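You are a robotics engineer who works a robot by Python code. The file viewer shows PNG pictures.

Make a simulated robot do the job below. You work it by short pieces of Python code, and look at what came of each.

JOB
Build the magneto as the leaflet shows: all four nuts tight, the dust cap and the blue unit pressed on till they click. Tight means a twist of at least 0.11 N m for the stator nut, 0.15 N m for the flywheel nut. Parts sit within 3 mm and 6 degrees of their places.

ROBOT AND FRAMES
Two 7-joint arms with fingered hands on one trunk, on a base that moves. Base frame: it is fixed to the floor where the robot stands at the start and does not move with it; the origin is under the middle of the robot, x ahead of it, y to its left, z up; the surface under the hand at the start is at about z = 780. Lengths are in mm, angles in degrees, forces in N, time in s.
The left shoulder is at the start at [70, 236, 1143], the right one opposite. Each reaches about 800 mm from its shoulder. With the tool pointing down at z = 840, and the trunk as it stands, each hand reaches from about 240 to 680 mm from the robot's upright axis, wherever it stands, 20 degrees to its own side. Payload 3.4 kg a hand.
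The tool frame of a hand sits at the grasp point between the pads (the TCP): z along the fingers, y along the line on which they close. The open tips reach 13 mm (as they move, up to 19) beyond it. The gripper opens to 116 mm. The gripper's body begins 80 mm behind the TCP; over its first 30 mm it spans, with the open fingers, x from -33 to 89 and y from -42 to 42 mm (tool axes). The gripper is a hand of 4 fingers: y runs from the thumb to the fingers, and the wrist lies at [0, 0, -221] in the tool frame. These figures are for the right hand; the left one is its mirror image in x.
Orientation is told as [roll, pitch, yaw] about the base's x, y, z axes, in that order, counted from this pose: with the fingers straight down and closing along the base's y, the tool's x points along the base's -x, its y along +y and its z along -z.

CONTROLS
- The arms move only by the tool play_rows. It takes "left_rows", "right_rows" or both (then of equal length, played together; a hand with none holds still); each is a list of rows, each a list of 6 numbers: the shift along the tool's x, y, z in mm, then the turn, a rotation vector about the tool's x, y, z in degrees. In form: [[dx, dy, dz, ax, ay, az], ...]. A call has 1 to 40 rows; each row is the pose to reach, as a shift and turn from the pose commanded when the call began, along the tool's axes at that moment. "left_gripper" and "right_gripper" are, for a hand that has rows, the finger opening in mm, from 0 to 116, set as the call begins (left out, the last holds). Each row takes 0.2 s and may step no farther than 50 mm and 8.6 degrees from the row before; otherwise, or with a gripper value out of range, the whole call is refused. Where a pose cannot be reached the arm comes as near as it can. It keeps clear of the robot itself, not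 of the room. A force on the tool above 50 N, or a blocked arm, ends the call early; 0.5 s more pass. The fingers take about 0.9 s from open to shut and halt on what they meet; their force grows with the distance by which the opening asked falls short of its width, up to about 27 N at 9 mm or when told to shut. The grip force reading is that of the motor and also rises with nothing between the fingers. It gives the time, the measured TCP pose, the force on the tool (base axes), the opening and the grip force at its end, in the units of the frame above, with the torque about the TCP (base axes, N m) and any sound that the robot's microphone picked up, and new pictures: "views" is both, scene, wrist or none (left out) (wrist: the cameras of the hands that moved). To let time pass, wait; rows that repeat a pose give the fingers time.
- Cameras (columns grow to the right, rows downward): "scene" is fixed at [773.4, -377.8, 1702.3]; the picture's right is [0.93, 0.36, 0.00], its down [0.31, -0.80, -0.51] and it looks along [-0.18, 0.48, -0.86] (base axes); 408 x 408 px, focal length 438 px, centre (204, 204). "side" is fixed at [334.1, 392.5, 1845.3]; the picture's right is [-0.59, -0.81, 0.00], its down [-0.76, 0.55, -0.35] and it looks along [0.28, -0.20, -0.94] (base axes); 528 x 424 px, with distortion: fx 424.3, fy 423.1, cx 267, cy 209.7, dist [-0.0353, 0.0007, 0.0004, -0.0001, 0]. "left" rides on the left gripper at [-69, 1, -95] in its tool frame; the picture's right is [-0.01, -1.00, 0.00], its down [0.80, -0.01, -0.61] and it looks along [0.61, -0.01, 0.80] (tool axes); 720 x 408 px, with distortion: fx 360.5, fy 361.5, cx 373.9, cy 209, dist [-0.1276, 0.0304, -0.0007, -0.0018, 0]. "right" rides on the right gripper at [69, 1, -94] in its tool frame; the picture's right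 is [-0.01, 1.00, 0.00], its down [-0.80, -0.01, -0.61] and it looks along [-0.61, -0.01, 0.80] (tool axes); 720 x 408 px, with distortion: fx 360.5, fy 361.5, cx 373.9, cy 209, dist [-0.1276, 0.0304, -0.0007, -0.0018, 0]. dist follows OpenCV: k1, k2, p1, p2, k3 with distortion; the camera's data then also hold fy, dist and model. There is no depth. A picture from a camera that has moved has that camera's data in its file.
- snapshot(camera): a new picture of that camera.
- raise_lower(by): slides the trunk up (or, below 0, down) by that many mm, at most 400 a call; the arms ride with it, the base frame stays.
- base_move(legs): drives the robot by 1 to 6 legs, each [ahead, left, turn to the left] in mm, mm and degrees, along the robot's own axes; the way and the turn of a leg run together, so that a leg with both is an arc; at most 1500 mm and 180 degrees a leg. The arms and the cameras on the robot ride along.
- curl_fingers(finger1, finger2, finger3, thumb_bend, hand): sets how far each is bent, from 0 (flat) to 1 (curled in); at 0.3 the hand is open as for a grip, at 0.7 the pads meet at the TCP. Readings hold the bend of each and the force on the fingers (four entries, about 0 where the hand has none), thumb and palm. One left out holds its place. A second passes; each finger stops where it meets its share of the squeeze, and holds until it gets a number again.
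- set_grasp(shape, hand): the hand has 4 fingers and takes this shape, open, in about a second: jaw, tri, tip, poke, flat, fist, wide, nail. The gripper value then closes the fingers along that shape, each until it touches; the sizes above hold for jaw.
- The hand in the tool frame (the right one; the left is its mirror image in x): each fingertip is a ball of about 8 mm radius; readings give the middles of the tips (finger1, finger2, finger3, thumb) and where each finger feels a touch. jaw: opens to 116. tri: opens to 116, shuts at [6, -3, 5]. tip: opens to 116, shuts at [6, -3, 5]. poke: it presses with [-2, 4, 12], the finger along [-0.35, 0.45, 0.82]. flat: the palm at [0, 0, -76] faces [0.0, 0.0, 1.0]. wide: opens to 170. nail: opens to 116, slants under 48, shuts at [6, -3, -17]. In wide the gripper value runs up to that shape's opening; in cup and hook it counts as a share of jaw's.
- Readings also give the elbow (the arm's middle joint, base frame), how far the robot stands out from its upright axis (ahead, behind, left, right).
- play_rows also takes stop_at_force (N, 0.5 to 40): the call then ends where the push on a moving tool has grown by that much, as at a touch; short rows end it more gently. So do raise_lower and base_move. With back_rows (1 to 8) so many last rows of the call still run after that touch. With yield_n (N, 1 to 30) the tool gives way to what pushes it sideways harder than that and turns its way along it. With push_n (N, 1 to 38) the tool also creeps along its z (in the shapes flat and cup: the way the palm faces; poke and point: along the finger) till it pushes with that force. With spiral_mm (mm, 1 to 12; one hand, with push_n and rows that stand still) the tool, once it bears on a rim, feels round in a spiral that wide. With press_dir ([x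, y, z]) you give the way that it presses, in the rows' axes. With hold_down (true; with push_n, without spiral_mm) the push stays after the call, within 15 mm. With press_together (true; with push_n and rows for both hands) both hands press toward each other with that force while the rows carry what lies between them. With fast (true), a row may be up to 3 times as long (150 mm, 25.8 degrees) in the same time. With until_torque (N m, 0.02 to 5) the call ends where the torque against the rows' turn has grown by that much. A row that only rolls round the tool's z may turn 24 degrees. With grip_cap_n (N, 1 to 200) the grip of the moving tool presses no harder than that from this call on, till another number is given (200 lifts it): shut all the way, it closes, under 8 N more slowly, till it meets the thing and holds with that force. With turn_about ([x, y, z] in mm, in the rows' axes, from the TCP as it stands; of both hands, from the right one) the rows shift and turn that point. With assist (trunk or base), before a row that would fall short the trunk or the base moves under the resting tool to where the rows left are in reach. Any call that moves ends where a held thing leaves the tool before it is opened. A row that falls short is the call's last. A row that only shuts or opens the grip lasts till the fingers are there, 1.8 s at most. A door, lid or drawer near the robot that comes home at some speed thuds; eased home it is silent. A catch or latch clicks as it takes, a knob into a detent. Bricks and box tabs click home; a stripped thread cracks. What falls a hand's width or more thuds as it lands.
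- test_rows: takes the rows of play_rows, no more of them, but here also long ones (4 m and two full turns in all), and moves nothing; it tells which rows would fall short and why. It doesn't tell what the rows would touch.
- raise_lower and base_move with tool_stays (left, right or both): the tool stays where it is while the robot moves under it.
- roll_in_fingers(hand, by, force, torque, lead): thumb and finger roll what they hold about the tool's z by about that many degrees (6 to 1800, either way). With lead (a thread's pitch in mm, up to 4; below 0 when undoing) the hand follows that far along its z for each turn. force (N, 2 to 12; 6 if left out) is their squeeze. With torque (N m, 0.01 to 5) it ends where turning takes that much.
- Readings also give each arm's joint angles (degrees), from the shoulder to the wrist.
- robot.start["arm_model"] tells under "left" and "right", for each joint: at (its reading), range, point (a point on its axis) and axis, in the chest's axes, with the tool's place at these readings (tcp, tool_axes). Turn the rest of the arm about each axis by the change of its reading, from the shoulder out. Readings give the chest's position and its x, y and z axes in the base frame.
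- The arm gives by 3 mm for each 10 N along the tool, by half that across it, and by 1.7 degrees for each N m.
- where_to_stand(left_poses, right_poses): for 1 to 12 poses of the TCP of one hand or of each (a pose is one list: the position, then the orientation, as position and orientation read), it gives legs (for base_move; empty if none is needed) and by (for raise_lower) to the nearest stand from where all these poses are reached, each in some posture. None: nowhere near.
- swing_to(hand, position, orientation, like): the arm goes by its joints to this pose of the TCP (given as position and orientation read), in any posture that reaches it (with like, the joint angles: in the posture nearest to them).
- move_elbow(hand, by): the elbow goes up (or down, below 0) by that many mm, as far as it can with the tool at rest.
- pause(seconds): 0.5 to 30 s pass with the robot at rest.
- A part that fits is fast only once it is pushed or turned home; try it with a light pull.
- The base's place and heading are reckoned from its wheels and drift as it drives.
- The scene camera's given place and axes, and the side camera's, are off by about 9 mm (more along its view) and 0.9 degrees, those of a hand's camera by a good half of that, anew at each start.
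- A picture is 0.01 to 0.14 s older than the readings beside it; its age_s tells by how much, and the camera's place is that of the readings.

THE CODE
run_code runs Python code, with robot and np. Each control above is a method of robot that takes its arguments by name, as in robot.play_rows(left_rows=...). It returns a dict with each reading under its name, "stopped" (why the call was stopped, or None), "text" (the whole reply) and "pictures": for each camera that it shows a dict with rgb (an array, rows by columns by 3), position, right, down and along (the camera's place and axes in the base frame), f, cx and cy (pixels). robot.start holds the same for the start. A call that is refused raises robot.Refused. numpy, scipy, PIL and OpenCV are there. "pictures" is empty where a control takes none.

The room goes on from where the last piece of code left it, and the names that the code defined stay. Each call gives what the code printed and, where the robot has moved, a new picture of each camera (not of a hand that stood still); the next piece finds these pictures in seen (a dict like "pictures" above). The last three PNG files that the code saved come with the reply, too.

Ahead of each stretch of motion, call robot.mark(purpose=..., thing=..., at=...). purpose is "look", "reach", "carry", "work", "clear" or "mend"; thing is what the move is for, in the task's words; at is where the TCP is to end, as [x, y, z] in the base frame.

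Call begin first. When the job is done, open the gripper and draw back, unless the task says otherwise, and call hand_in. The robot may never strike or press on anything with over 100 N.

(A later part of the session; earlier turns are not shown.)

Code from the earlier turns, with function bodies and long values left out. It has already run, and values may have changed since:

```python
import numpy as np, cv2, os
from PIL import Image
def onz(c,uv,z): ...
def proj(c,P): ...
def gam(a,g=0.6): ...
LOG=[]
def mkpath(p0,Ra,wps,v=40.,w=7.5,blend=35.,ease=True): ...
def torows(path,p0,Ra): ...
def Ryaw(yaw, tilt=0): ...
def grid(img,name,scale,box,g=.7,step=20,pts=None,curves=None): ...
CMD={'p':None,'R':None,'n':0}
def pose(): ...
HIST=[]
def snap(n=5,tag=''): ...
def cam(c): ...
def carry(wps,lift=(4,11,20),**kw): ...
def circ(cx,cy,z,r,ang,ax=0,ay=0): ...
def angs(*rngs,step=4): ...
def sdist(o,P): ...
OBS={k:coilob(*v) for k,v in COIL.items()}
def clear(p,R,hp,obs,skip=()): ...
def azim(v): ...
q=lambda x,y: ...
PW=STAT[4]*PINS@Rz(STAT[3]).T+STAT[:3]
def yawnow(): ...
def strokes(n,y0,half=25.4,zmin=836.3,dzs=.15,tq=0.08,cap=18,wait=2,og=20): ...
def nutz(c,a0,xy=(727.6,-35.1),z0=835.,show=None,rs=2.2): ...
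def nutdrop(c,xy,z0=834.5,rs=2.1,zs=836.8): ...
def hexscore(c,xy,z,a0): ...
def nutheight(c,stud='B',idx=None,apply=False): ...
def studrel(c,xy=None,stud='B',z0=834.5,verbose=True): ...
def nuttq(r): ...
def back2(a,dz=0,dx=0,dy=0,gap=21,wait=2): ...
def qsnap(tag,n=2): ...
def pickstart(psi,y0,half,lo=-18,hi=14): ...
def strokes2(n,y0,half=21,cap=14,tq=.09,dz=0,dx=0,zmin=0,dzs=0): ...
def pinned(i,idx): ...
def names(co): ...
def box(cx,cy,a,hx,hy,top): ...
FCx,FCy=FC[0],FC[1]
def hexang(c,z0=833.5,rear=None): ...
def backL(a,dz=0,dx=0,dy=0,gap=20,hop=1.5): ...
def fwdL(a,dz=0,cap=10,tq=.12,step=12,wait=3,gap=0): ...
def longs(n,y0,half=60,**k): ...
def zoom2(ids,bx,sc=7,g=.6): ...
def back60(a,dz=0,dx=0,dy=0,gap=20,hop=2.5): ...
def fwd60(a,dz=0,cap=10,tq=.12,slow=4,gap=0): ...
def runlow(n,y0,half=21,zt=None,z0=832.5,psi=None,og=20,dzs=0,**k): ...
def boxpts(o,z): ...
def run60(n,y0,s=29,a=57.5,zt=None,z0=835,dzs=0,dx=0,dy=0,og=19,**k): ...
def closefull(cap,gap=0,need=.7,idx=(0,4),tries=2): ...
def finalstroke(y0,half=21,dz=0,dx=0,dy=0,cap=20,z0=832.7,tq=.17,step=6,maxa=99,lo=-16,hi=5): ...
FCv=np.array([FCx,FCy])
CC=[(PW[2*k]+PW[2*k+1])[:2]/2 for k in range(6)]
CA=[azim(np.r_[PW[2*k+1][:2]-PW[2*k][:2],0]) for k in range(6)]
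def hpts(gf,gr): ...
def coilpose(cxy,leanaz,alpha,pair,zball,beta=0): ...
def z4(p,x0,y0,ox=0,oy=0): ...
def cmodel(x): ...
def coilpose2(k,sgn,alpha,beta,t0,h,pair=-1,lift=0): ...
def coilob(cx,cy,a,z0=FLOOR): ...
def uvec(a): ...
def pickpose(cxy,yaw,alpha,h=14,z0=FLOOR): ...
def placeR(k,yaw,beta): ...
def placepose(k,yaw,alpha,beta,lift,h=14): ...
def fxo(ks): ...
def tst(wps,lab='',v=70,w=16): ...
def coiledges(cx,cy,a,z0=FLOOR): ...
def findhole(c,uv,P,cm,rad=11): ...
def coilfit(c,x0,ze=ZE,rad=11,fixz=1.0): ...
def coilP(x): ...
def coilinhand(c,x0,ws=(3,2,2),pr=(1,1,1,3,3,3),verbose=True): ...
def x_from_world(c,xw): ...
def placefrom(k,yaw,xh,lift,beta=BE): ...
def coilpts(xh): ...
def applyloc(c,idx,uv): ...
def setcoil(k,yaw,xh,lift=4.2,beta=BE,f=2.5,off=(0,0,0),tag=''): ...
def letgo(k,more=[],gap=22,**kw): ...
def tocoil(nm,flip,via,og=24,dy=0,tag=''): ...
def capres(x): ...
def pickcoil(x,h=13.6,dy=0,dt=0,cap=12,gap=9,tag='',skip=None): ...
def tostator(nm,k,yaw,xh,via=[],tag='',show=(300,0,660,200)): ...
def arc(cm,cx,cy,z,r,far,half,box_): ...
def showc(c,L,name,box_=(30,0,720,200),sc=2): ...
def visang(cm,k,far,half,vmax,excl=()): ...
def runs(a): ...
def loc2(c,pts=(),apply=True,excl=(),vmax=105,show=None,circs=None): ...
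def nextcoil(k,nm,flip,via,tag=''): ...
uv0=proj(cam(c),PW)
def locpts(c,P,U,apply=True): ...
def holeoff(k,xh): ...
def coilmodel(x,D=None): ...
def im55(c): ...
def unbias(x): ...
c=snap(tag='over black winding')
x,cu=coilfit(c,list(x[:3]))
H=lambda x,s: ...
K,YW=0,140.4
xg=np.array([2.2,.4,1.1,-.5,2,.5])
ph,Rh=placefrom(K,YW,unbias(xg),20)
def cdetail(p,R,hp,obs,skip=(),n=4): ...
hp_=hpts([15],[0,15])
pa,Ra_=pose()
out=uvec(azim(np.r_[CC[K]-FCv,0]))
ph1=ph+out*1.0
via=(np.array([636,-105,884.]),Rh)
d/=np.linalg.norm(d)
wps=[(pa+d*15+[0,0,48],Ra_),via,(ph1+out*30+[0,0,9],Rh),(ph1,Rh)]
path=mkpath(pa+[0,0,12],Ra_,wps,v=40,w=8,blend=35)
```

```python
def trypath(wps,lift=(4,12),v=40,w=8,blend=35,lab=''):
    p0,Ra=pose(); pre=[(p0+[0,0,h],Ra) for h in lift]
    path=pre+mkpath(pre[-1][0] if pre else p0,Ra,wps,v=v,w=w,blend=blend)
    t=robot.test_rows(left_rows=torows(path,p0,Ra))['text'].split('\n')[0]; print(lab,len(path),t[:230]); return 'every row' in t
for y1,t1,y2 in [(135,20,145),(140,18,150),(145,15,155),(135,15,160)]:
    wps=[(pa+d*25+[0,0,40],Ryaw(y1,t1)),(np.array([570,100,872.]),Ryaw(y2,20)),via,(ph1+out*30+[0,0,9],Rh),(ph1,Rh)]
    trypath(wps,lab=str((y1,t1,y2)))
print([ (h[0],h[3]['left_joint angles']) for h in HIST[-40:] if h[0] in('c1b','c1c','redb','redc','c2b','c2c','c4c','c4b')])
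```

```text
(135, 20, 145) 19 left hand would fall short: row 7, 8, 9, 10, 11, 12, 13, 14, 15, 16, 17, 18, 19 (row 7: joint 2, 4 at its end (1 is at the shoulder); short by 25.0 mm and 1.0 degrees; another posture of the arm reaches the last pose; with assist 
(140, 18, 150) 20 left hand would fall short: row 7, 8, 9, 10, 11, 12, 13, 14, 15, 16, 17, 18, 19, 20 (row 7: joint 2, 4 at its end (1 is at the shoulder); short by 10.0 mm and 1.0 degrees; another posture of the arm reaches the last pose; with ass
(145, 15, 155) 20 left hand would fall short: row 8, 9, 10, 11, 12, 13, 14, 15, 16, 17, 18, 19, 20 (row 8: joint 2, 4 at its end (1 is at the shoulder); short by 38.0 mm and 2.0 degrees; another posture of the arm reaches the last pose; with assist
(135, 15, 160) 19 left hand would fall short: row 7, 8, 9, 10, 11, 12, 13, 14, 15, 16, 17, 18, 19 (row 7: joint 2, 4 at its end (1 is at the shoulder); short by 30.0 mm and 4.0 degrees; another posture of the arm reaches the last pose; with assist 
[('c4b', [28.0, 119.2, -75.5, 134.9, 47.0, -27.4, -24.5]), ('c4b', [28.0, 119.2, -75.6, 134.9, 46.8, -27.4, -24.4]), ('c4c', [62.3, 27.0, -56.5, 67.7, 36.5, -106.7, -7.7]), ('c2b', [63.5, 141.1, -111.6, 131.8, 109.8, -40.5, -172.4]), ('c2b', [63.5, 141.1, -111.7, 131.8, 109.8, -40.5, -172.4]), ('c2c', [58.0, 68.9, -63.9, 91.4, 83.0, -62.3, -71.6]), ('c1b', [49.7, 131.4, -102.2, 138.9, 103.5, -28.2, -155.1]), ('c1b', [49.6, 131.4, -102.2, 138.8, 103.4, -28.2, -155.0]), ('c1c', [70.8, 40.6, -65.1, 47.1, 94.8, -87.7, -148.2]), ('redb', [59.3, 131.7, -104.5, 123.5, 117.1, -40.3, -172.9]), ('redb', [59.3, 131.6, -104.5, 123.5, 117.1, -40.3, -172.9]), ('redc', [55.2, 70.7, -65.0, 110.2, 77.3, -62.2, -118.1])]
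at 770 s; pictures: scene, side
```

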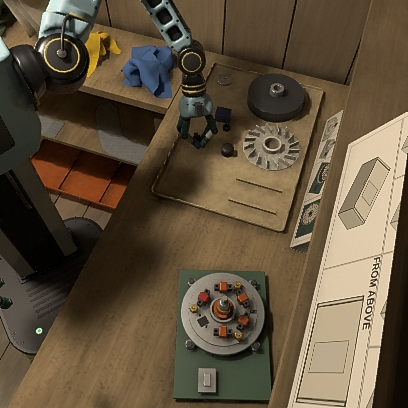

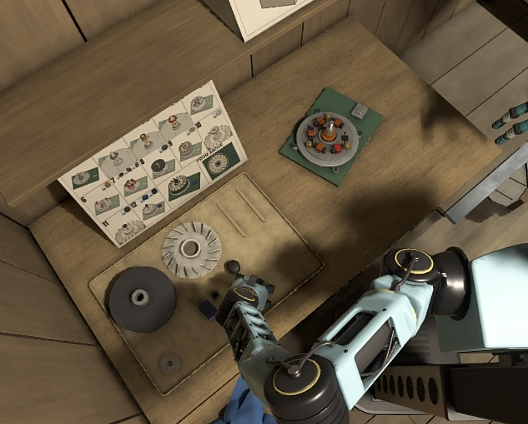

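```python
for a1,a2,y1,t1,y2,t2 in [((525,295,848),(600,150,870),130,18,136,18),((530,300,848),(615,160,870),130,17,136,15),((535,300,848),(640,170,870),130,16,136,15)]:
    wps=[(np.array(a1,float),Ryaw(y1,t1)),(np.array(a2,float),Ryaw(y2,t2)),(np.array([648,-100,884.]),Rh),(ph1+out*28+[0,0,9],Rh),(ph1,Rh)]
    trypath(wps,lab=str((a1,a2)))
    print([clear(p_,R_,hpts([15],[0,15]),OBS)[0] for p_,R_ in mkpath(pa+[0,0,12],Ra_,wps,v=40,w=8,blend=35)])
```

```text
((525, 295, 848), (600, 150, 870)) 19 every row is in reach
[36.3, 39.0, 47.1, 69.1, 65.4, 56.3, 57.5, 66.1, 81.3, 63.7, 49.0, 39.1, 29.0, 25.1, 25.4, 8.6, 1.7]
((530, 300, 848), (615, 160, 870)) 19 every row is in reach
[34.8, 34.7, 40.8, 62.7, 66.0, 59.9, 58.0, 64.2, 80.5, 62.7, 48.2, 38.3, 28.7, 25.1, 25.3, 8.8, 1.7]
((535, 300, 848), (640, 170, 870)) 19 every row is in reach
[33.9, 31.5, 36.3, 58.2, 59.4, 59.6, 57.5, 61.8, 79.9, 61.7, 47.3, 37.3, 28.1, 25.0, 25.1, 9.0, 1.7]
at 770 s; pictures: scene, side
```

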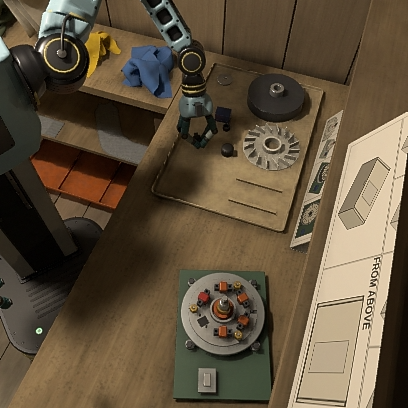

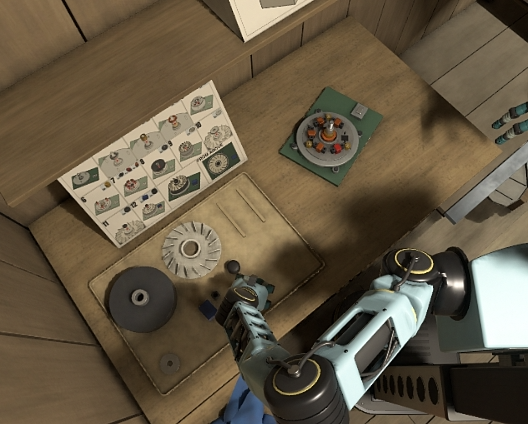

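```python
wps=[(np.array([530,300,848.]),Ryaw(130,17)),(np.array([612,160,870.]),Ryaw(136,16)),(np.array([648,-100,884.]),Rh),(ph1+out*28+[0,0,9],Rh),(ph1,Rh)]
robot.mark(purpose='carry',thing='black coil',at=[round(float(v)) for v in ph-[0,0,16]])
r=carry(wps,lift=(4,12),v=38,w=8,blend=35,tag='black over pins')
c=snap(tag='black over pins')
xh,cu=coilinhand(c,xg,pr=(3,3,3,2,2,2),ws=(4,3,2,2))
uv0=proj(cam(c),PW); print(uv0.round(1))
grid(c['rgb'],'a.png',4,(260,0,620,220),pts=uv0,curves=cu,g=.55)
```

```text
rows 20 innov [ 0.36  0.11 -0.34] [ 0.19  0.11 -0.04]
t 774.7 stopped: None
  pos [698.3, -144.5, 861.3] [-11.3, 20.8, 135.7] est [ 698.92 -144.23  861.46] [-11.28  20.94 135.78]
  F [-0.7, 0.4, -0.4] M [-0.03, -0.01, -0.03] gap 14.0 grip 11.9 ff [11.5, 0.0, 0.0, 0.1, 11.5, 0.0]
  tips [[-18.7, 15.2, 3.9], [18.3, 5.4, 1.2], [18.1, -6.0, 0.7], [-19.1, -14.5, 4.2]] bend [0.65, 0.72, 0.72, 0.65]
  q [-61.3, 141.5, 38.0, 102.6, 78.7, -49.9, -29.4] elbow [559.8, 129.1, 1234.1] chest z 1144.9
  * left_touch [[-18.2, 9.9, 4.7], None, None, [-18.2, -11.0, 3.9]]
LOG 172 black over pins
fit [ 3.83 -0.07  2.2  -1.02  2.19  0.51] | rms [(6, 0.27), (6, 1.18), (7, 0.03), (5, 0.05), (8, 0.23), (6, 0.06), (7, 0.26), (5, 1.16), (8, 0.79), (8, 0.11), (18, 0.2), (4, 1.12)]
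[[354.6  61.7]
 [358.1 125.7]
 [387.5 156.2]
 [438.3 168.7]
 [485.8 162.2]
 [543.3 136.2]
 [586.1 100.2]
 [621.5  41.1]
 [624.1 -14.9]
 [574.1 -65.9]
 [491.7 -65.3]
 [394.5  -5.7]]
at 775 s; pictures: scene, left, side, a.png
```

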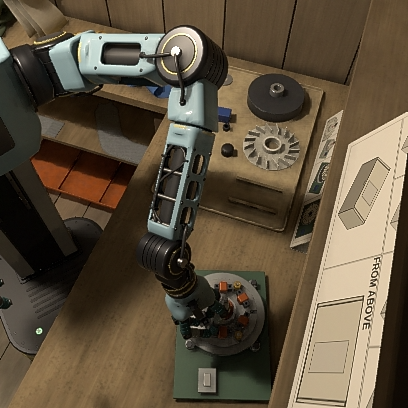

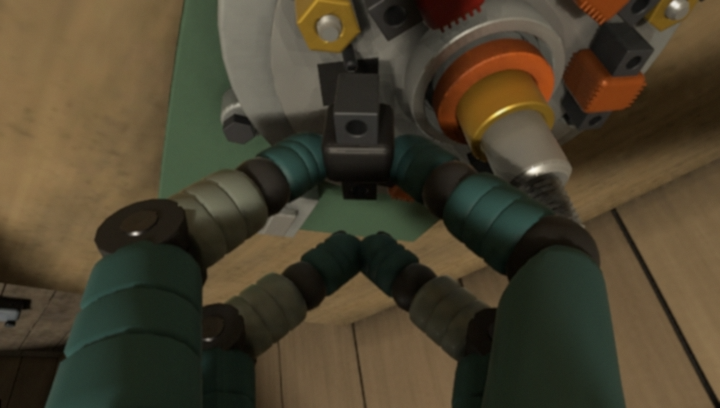

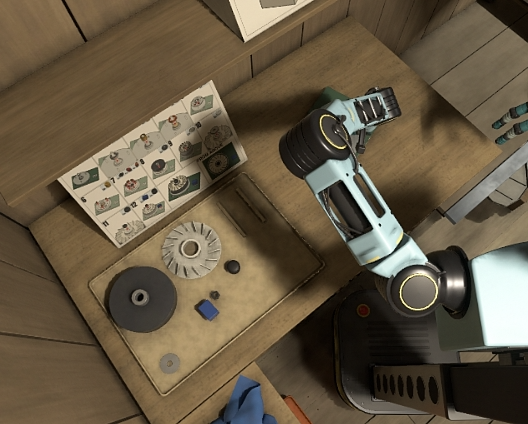

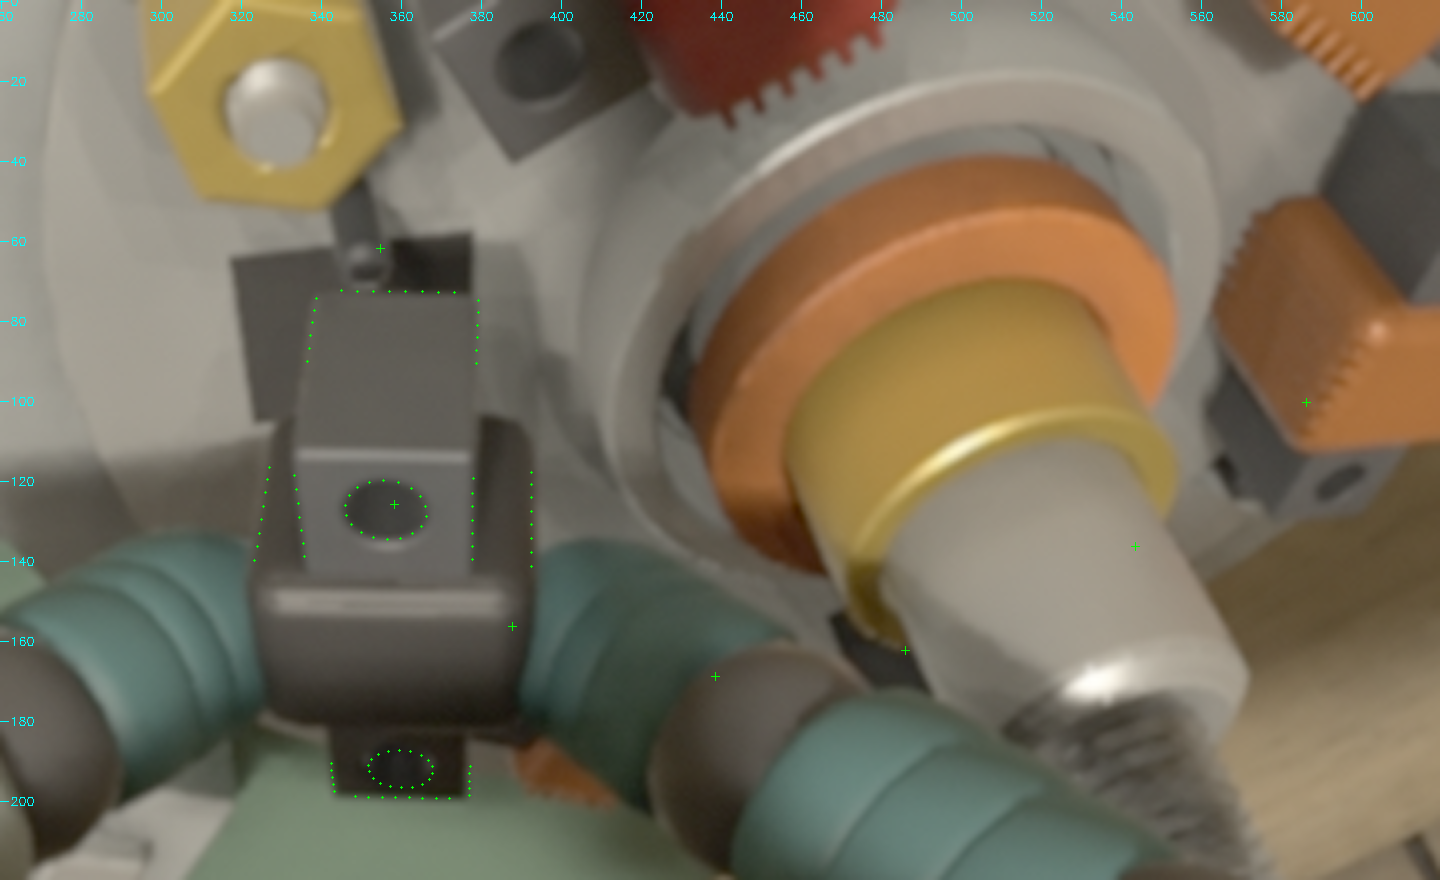

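```python
xh,cu=coilinhand(c,[2.6,.2,1.2,-.8,2,.5],pr=(3,3,.02,2,2,2),ws=(3,2,2))
for i_ in (164,165,160,161):
    print(i_,coilinhand(LOG[i_],[1.7,.3,1.2,-.3,2,0],pr=(3,3,.02,2,2,2),ws=(4,3,2,2),verbose=False)[0].round(2),coilinhand(LOG[i_],[1.7,.3,1.2,-.3,2,0],pr=(3,3,3,2,2,2),ws=(4,3,2,2),verbose=False)[0].round(2))
cm=cam(c); sh=PW[0]-onz(cm,(351.3,65.8),PW[0][2]); print('shift by pin',sh.round(2))
sA=np.array([661.34,-114.34,836.3]); print('shift by stud',(sA-onz(cm,(329,30),836.3)).round(2))
c2=dict(c); c2['pe']=c['pe']+sh; cm2=cam(c2)
cur=[proj(cm2,circ(FCx,FCy,830.4,26.7,angs((0,355),step=5))),proj(cm2,circ(FCx,FCy,849,13.1,angs((0,355),step=8))),proj(cm2,circ(FCx,FCy,869,10,angs((0,355),step=8))),proj(cm2,circ(FCx,FCy,818.5,70.7,angs((0,358),step=2))),proj(cm2,circ(FCx,FCy,812.5,86.15,angs((0,358),step=2)))]
grid(c['rgb'],'a.png',3,(180,0,660,260),pts=list(proj(cm2,PW))+list(proj(cm2,sA)),curves=cu+cur,g=.55)
```

```text
fit [ 2.66  0.09  1.21 -1.21  2.76  0.1 ] | rms [(6, 0.93), (7, 0.4), (5, 0.47), (8, 0.25), (6, 0.13), (7, 0.34), (5, 0.22), (8, 1.56), (8, 0.21), (18, 0.3), (5, 1.45)]
164 [ 1.72  0.22  1.21 -0.26  1.46  0.26] [ 2.83  0.24  2.15  0.19  1.05 -0.17]
165 [ 1.56  0.39  1.2  -0.26  1.27  0.14] [ 1.73  0.38  1.36 -0.18  1.21  0.07]
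160 [ 2.17  0.15  1.2  -0.49  2.56  0.32] [ 2.22  0.15  1.25 -0.49  2.52  0.32]
161 [ 2.15  0.29  1.2  -0.15  2.67 -0.14] [ 2.33  0.27  1.36 -0.19  2.57 -0.12]
shift by pin [-0.35  1.67  0.  ]
shift by stud [1.07 0.68 0.  ]
at 775 s; pictures: a.png
```

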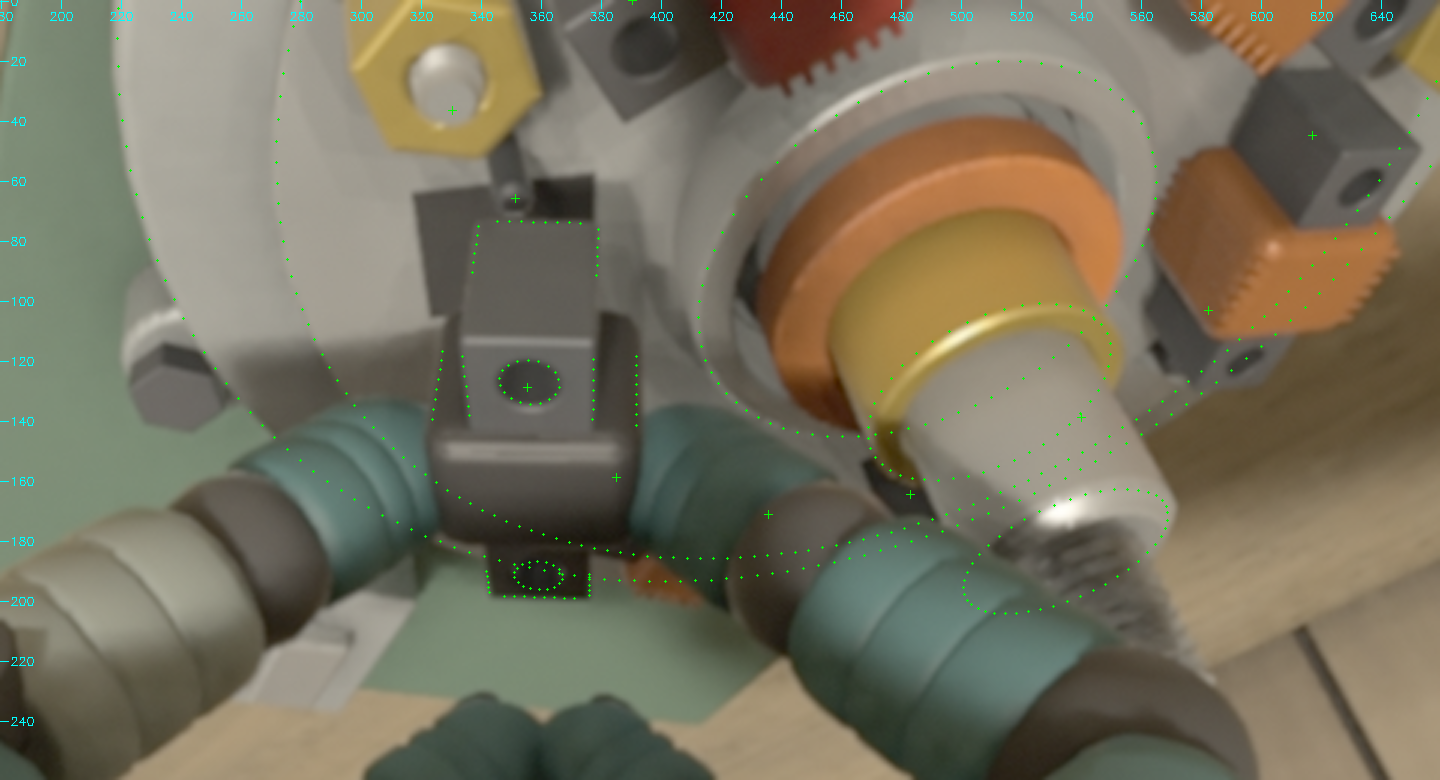

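```python
CMD['p']=c['pe']+[-.35,1.45,0]; CMD['R']=c['Re'].copy(); CMD['n']=20
xh=np.array([2.6,.12,1.2,-.9,2.5,.2])
r=setcoil(K,YW,unbias(xh),lift=4.4,tag='black on pins')
c=snap(tag='black on pins'); xh2,cu=coilinhand(c,xh,pr=(3,3,.02,2,2,2),ws=(3,2,2)); holeoff(K,unbias(xh2))
grid(c['rgb'],'a.png',4,(260,0,620,220),pts=proj(cam(c),PW),g=.55)
```

```text
shift [  1.36  -0.85 -15.75]
rows 7 innov [ 0.02 -1.44  0.34] [ 0.13 -0.06  0.18]
t 776.5 stopped: None
  pos [699.7, -144.6, 846.8] [-11.0, 20.6, 136.5] est [ 699.93 -143.76  845.74] [-10.81  20.62 136.37]
  F [-0.5, 0.3, -0.4] M [0.02, 0.0, 0.02] gap 14.0 grip 11.7 ff [11.7, 0.0, 0.1, 0.1, 11.7, 0.0]
  tips [[-18.7, 15.2, 3.9], [18.3, 5.4, 1.2], [18.1, -6.0, 0.7], [-19.1, -14.5, 4.2]] bend [0.65, 0.72, 0.72, 0.65]
  q [-63.6, 142.6, 37.8, 100.9, 78.1, -48.6, -28.2] elbow [563.1, 123.8, 1228.0] chest z 1144.9
  * left_touch [[-19.6, 9.3, 3.9], None, None, [-19.0, -10.1, 4.5]]
LOG 173 black on pins
fit [ 2.5   0.07  1.21 -0.72  1.94  0.26] | rms [(2, 0.71), (4, 0.13), (7, 0.28), (5, 0.43), (8, 0.53), (2, 0.36), (7, 0.38), (5, 0.18), (2, 1.49), (8, 0.19), (18, 0.27), (10, 0.64)]
hole-pin: outward -0.17 toward camera 0.27 up -3.80
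hole-pin: outward -0.24 toward camera -0.37 up -4.07
at 777 s; pictures: scene, left, side, a.png
```

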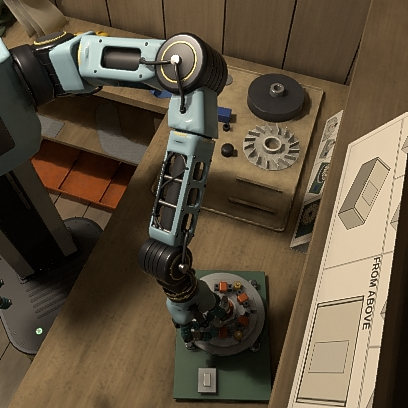

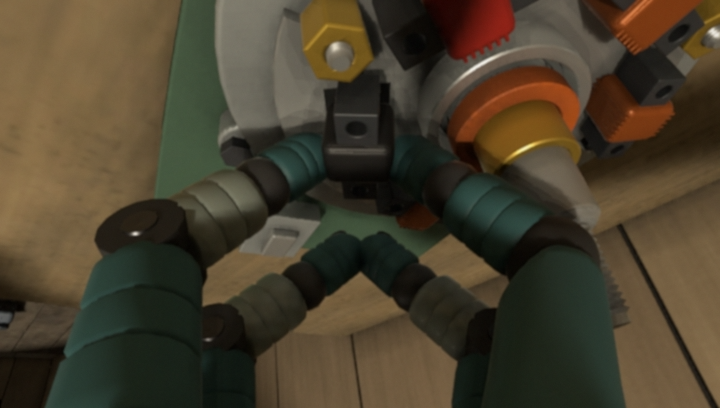

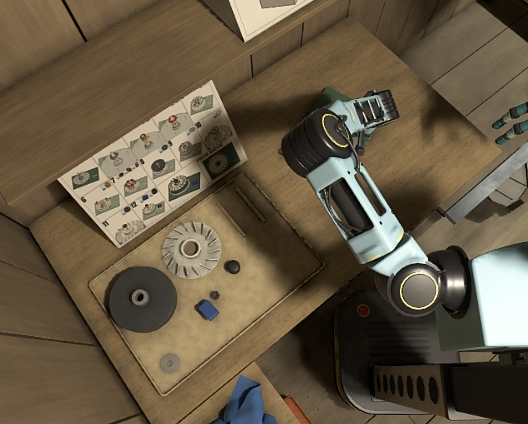

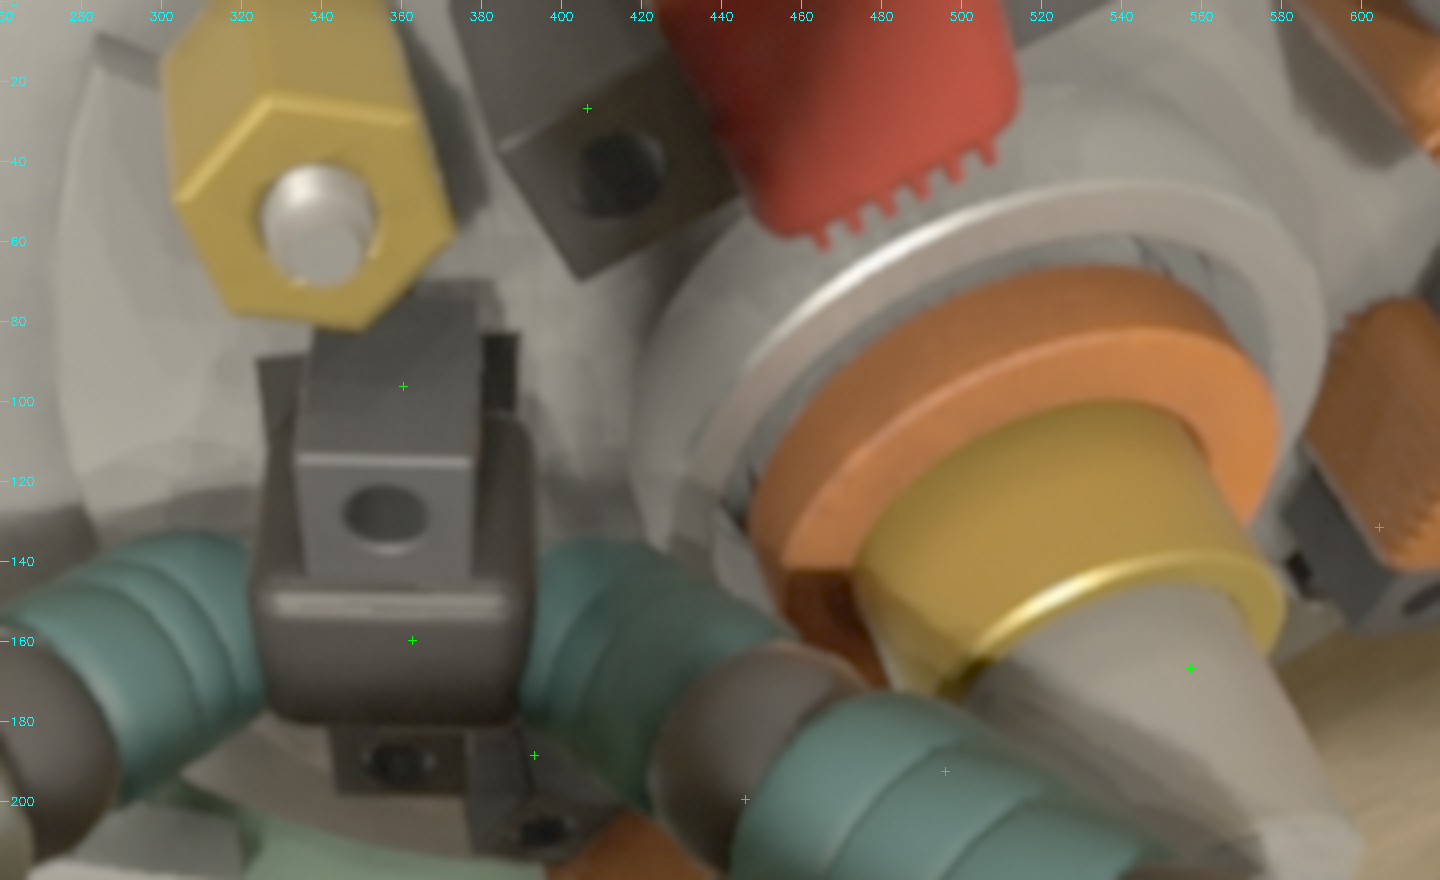

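```python
OBS['n0']=coilob(*CC[0],CA[0],818.5)
FL=np.array([639.3,546.4]); pa,Ra_=pose(); out=uvec(azim(np.r_[CC[0]-FCv,0]))
pre=[(pa+out*.3,Ra_),(pa+out*.6+[0,0,.5],Ra_),(pa+out*1+[0,0,4],Ra_),(pa+out*2+[0,0,11],Ra_),(pa+out*5+[0,0,19],Ra_)]
for more in ([(pa+out*28+[0,0,45],Ra_),(np.array([640,-70,915.]),Ryaw(150,12)),(np.array([635,250,905.]),Ryaw(180,0)),(np.r_[FL,882],Ryaw(200))],
             [(pa+out*28+[0,0,45],Ra_),(np.array([640,-70,915.]),Ryaw(145,12)),(np.array([660,250,905.]),Ryaw(165,0)),(np.r_[FL,882],Ryaw(180))]):
    path=pre+mkpath(pre[-1][0],Ra_,more,v=44,w=8.3,blend=35)
    print(len(path),robot.test_rows(left_rows=torows(path,pa,Ra_))['text'][:300])
    print([clear(p_,R_,hpts([22],[22]),OBS,skip=('n0','pins'))[0] for p_,R_ in path])
```

```text
25 every row is in reach
left fingertips at the last pose, as now bent (base frame): [[625.0, 524.0, 878.0], [658.0, 546.0, 881.0], [654.0, 557.0, 881.0], [616.0, 553.0, 878.0]]
[-1.7, -1.4, -0.0, 0.7, 3.9, 14.8, 32.8, 23.3, 42.2, 65.5, 80.0, 99.0, 101.9, 99.3, 99.1, 102.2, 90.7, 82.8, 79.6, 76.3, 57.3, 51.9, 33.6, 31.4, 31.8]
25 every row is in reach
left fingertips at the last pose, as now bent (base frame): [[619.0, 530.0, 878.0], [657.0, 539.0, 881.0], [657.0, 551.0, 881.0], [620.0, 560.0, 878.0]]
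[-1.7, -1.4, -0.0, 0.7, 3.9, 14.9, 32.3, 23.7, 40.6, 65.3, 78.4, 96.9, 101.7, 99.6, 99.7, 101.5, 90.4, 82.8, 79.6, 76.3, 57.6, 51.9, 33.8, 31.5, 31.8]
at 777 s; pictures: scene, side
```

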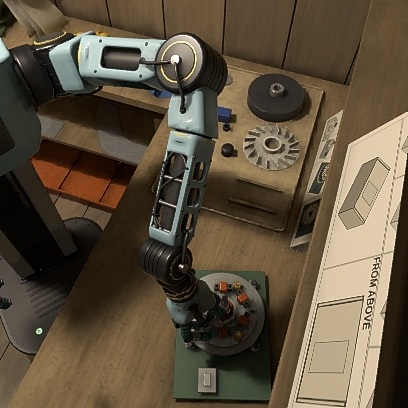

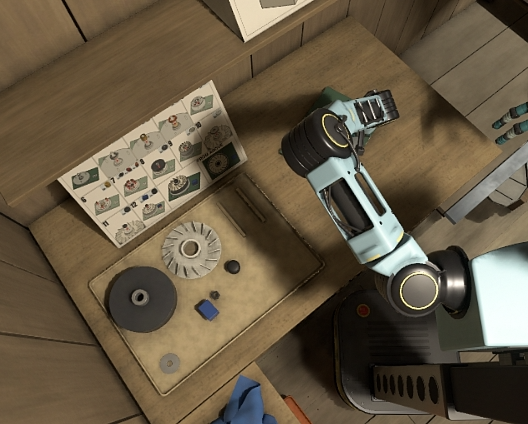

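```python
robot.mark(purpose='clear',thing='black coil',at=[round(float(v)) for v in pa+out*12+[0,0,38]])
r=letgo(0,[(pa+out*12+[0,0,38],Ra_)],gap=21,v=14,tag='letgo black')
c=snap(tag='coils done'); cm=cam(c)
cur=[proj(cm,circ(P_[0],P_[1],833.9,2.7,angs((0,340),step=20))) for P_ in PW]+[proj(cm,circ(FCx,FCy,830.4,26.7,angs((0,355),step=5)))]
grid(c['rgb'],'a.png',4,(260,0,620,200),curves=cur,g=.55)
```

```text
[-1.2, -0.9, 0.2, 0.9, 4.0, 7.3, 14.8, 17.4]
rows 8 innov [ 0.88 -1.83 -0.2 ] [ 0.04 -0.07  0.19]
t 779.0 stopped: None
  pos [692.1, -154.6, 883.5] [-10.9, 20.6, 136.5] est [ 692.46 -153.38  883.7 ] [-10.83  20.62 136.41]
  F [0.4, -0.9, -0.2] M [-0.01, 0.0, 0.02] gap 22.2 grip 0.1 ff [0.0, 0.1, 0.1, 0.0, 0.1, 0.1]
  tips [[-19.4, 18.8, 4.4], [19.0, 18.3, 4.3], [19.4, -18.5, 4.0], [-18.4, -18.2, 3.5]] bend [0.63, 0.63, 0.63, 0.62]
  q [-58.9, 142.5, 39.6, 102.8, 82.7, -52.4, -30.4] elbow [556.6, 125.6, 1244.8] chest z 1144.9
LOG 174 coils done
at 779 s; pictures: scene, left, side, a.png
```

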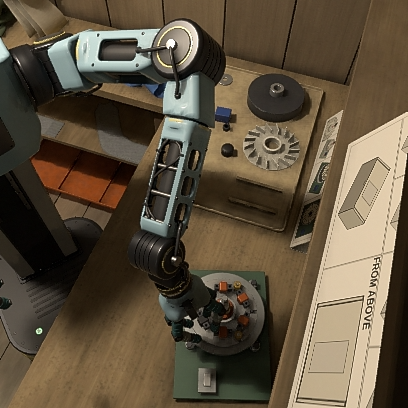

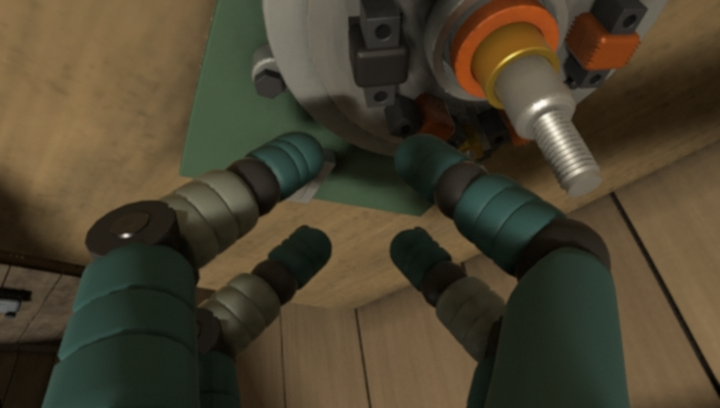

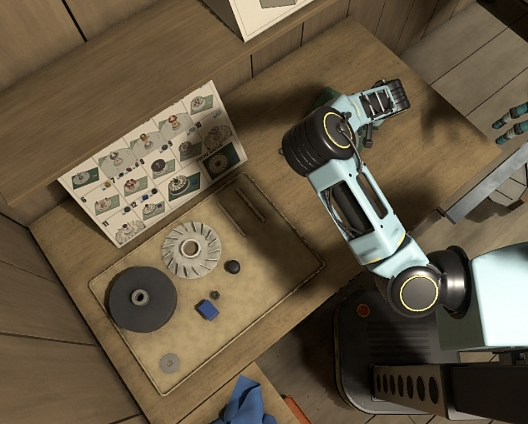

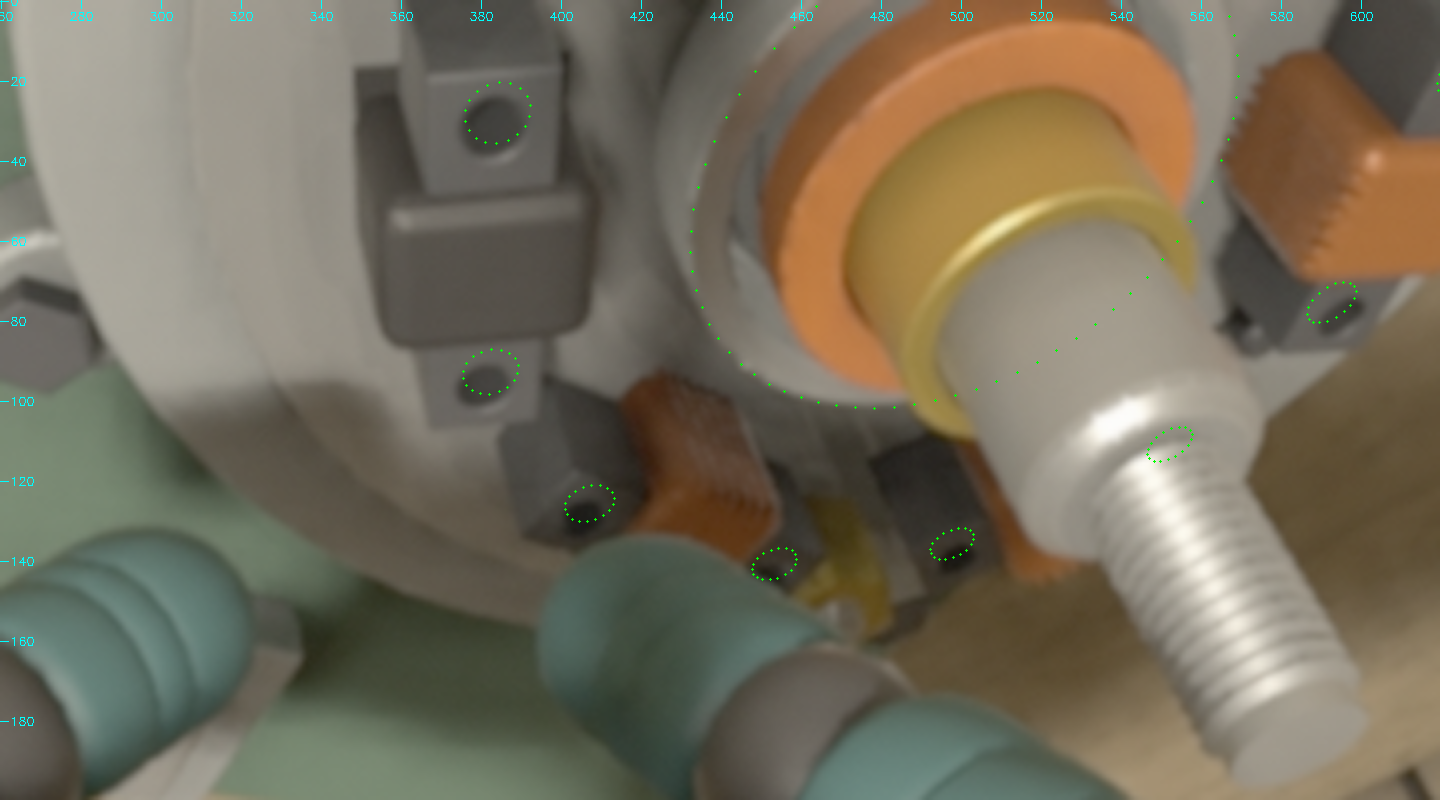

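```python
for z_ in (818.5,822,827): print(z_,onz(cm,(573,84),z_).round(1),onz(cm,(567,81),z_).round(1))
print(PW.round(1))
c0=LOG[145]; cm0=cam(c0); Q=onz(cm,(573,84),822)
print([ (i,proj(cam(LOG[i]),Q)[0].round()) for i in (145,146,147,150,151,154,160,161,164,165)])
grid(LOG[147]['rgb'],'a.png',2,(0,0,720,408),pts=list(proj(cam(LOG[147]),Q))+list(proj(cam(LOG[147]),PW)),g=.55,step=40)
grid(c['rgb'],'b.png',10,(540,40,640,120),g=.5,step=10)
```

```text
818.5 [775.8 -72.9 818.5] [771.2 -74.9 818.5]
822 [771.1 -73.5 822. ] [766.7 -75.5 822. ]
827 [764.4 -74.4 827. ] [760.2 -76.3 827. ]
[[ 677.7 -120.6  826.9]
 [ 698.5 -137.8  826.9]
 [ 720.6 -141.5  826.9]
 [ 745.9 -132.1  826.9]
 [ 760.2 -114.8  826.9]
 [ 764.7  -88.2  826.9]
 [ 756.9  -67.1  826.9]
 [ 736.1  -50.   826.9]
 [ 713.9  -46.2  826.9]
 [ 688.7  -55.6  826.9]
 [ 674.4  -72.9  826.9]
 [ 669.9  -99.5  826.9]]
[(145, array([448., 174.])), (146, array([458., 201.])), (147, array([458., 161.])), (150, array([284., 171.])), (151, array([271., 197.])), (154, array([373., 149.])), (160, array([379.,  11.])), (161, array([374.,  37.])), (164, array([641.,  -5.])), (165, array([675.,  18.]))]
at 779 s; pictures: a.png, b.png
```

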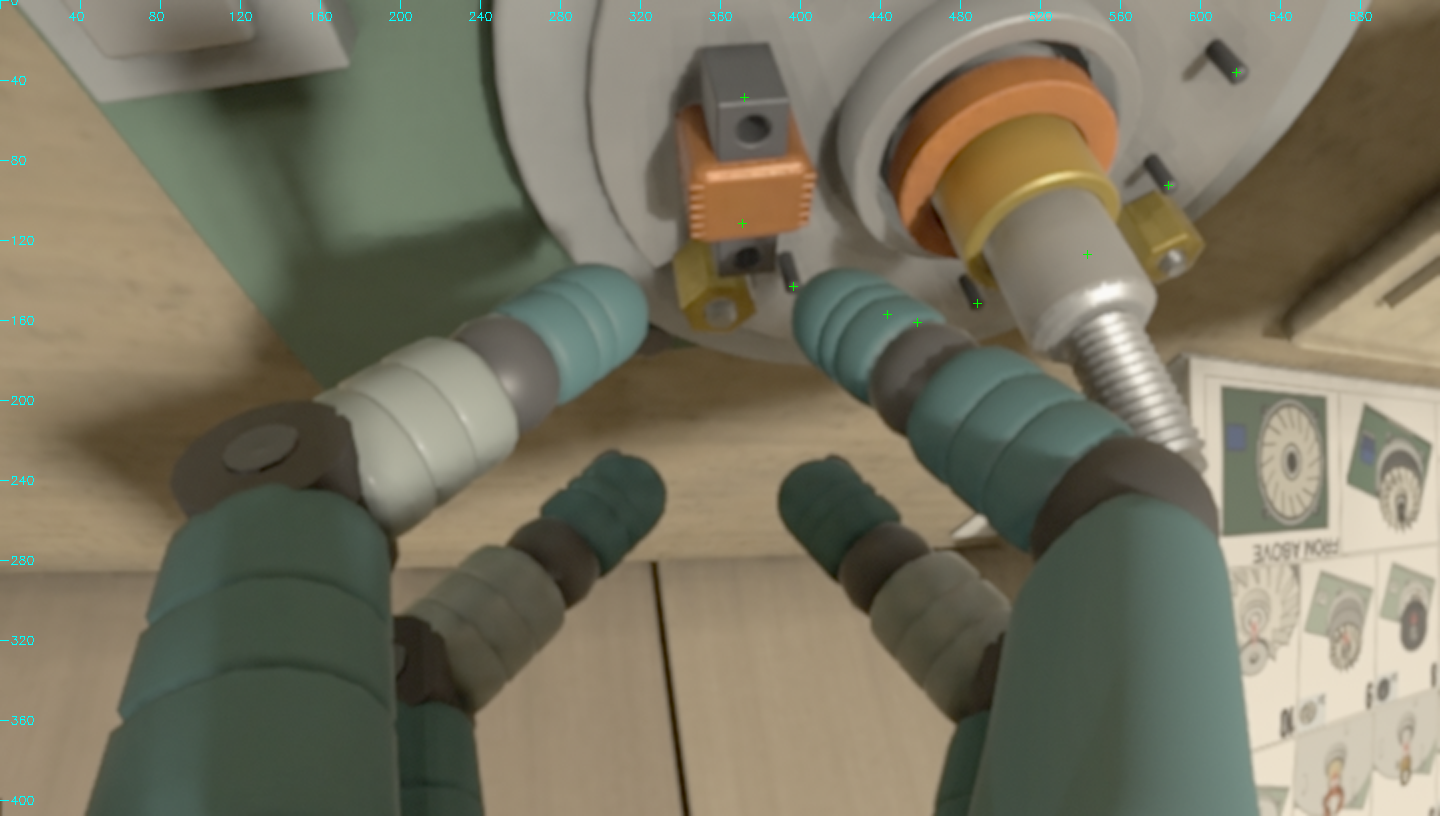

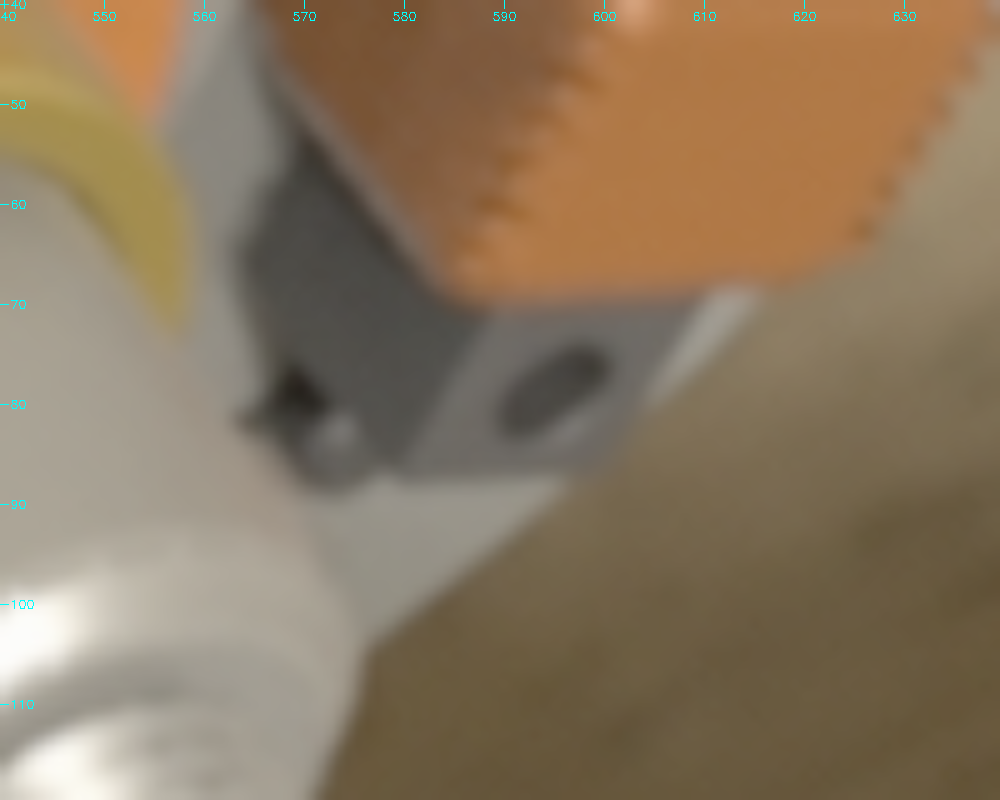

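```python
ims=[]
Q=np.array([760,-73,826.])
for i in (154,155,157,160,161,164,165,172,173):
    u=proj(cam(LOG[i]),Q)[0]; im=np.pad(np.clip(LOG[i]['rgb'],0,255),((100,100),(100,100),(0,0))); x0,y0=int(u[0])+100,int(u[1])+100
    a=np.ascontiguousarray(cv2.resize(gam(im[y0-55:y0+55,x0-60:x0+60],.5),None,fx=4,fy=4,interpolation=cv2.INTER_CUBIC)); cv2.putText(a,str(i),(5,20),0,.7,(0,255,255),2); ims.append(a)
Image.fromarray(np.vstack([np.hstack(ims[k:k+3]) for k in (0,3,6)])).save('a.png')
```

```text
at 779 s; pictures: a.png
```

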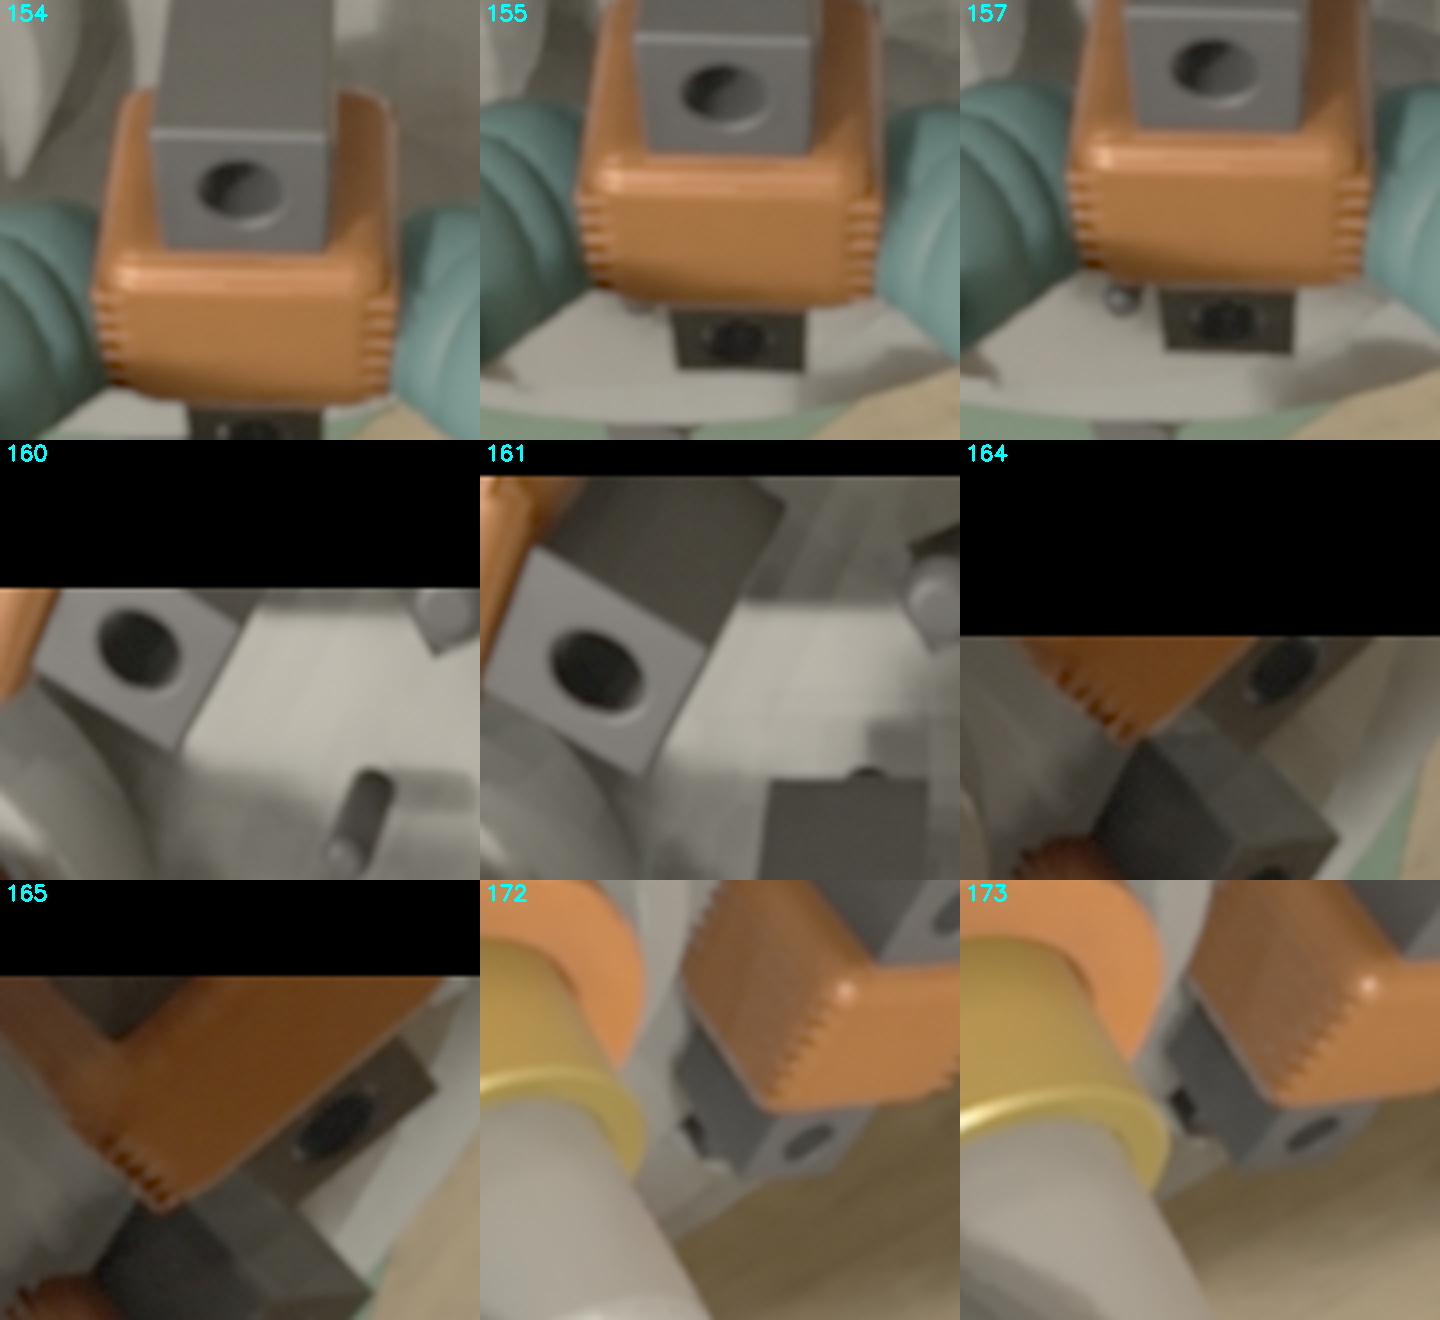

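```python
pa,Ra_=pose()
wps=[(pa+out*25+[0,0,18],Ra_),(np.array([640,-70,915.]),Ryaw(152,10)),(np.array([635,250,905.]),Ryaw(182,0)),(np.r_[FL,882],Ryaw(200))]
path=mkpath(pa,Ra_,wps,v=44,w=8.3,blend=35); print([clear(p_,R_,hpts([22,60],[22,60]),OBS)[0] for p_,R_ in path])
print(robot.test_rows(left_rows=torows(path,pa,Ra_))['text'][:200])
```

```text
[17.5, 27.3, 15.9, 44.0, 65.2, 77.6, 91.3, 99.5, 99.6, 98.5, 101.8, 86.4, 82.8, 79.6, 69.7, 55.1, 41.3, 33.6, 31.4, 31.8]
every row is in reach
left fingertips at the last pose, as now bent (base frame): [[627.0, 521.0, 877.0], [662.0, 535.0, 878.0], [650.0, 569.0, 878.0], [615.0, 556.0, 878.0]]
at 779 s; pictures: scene, side
```

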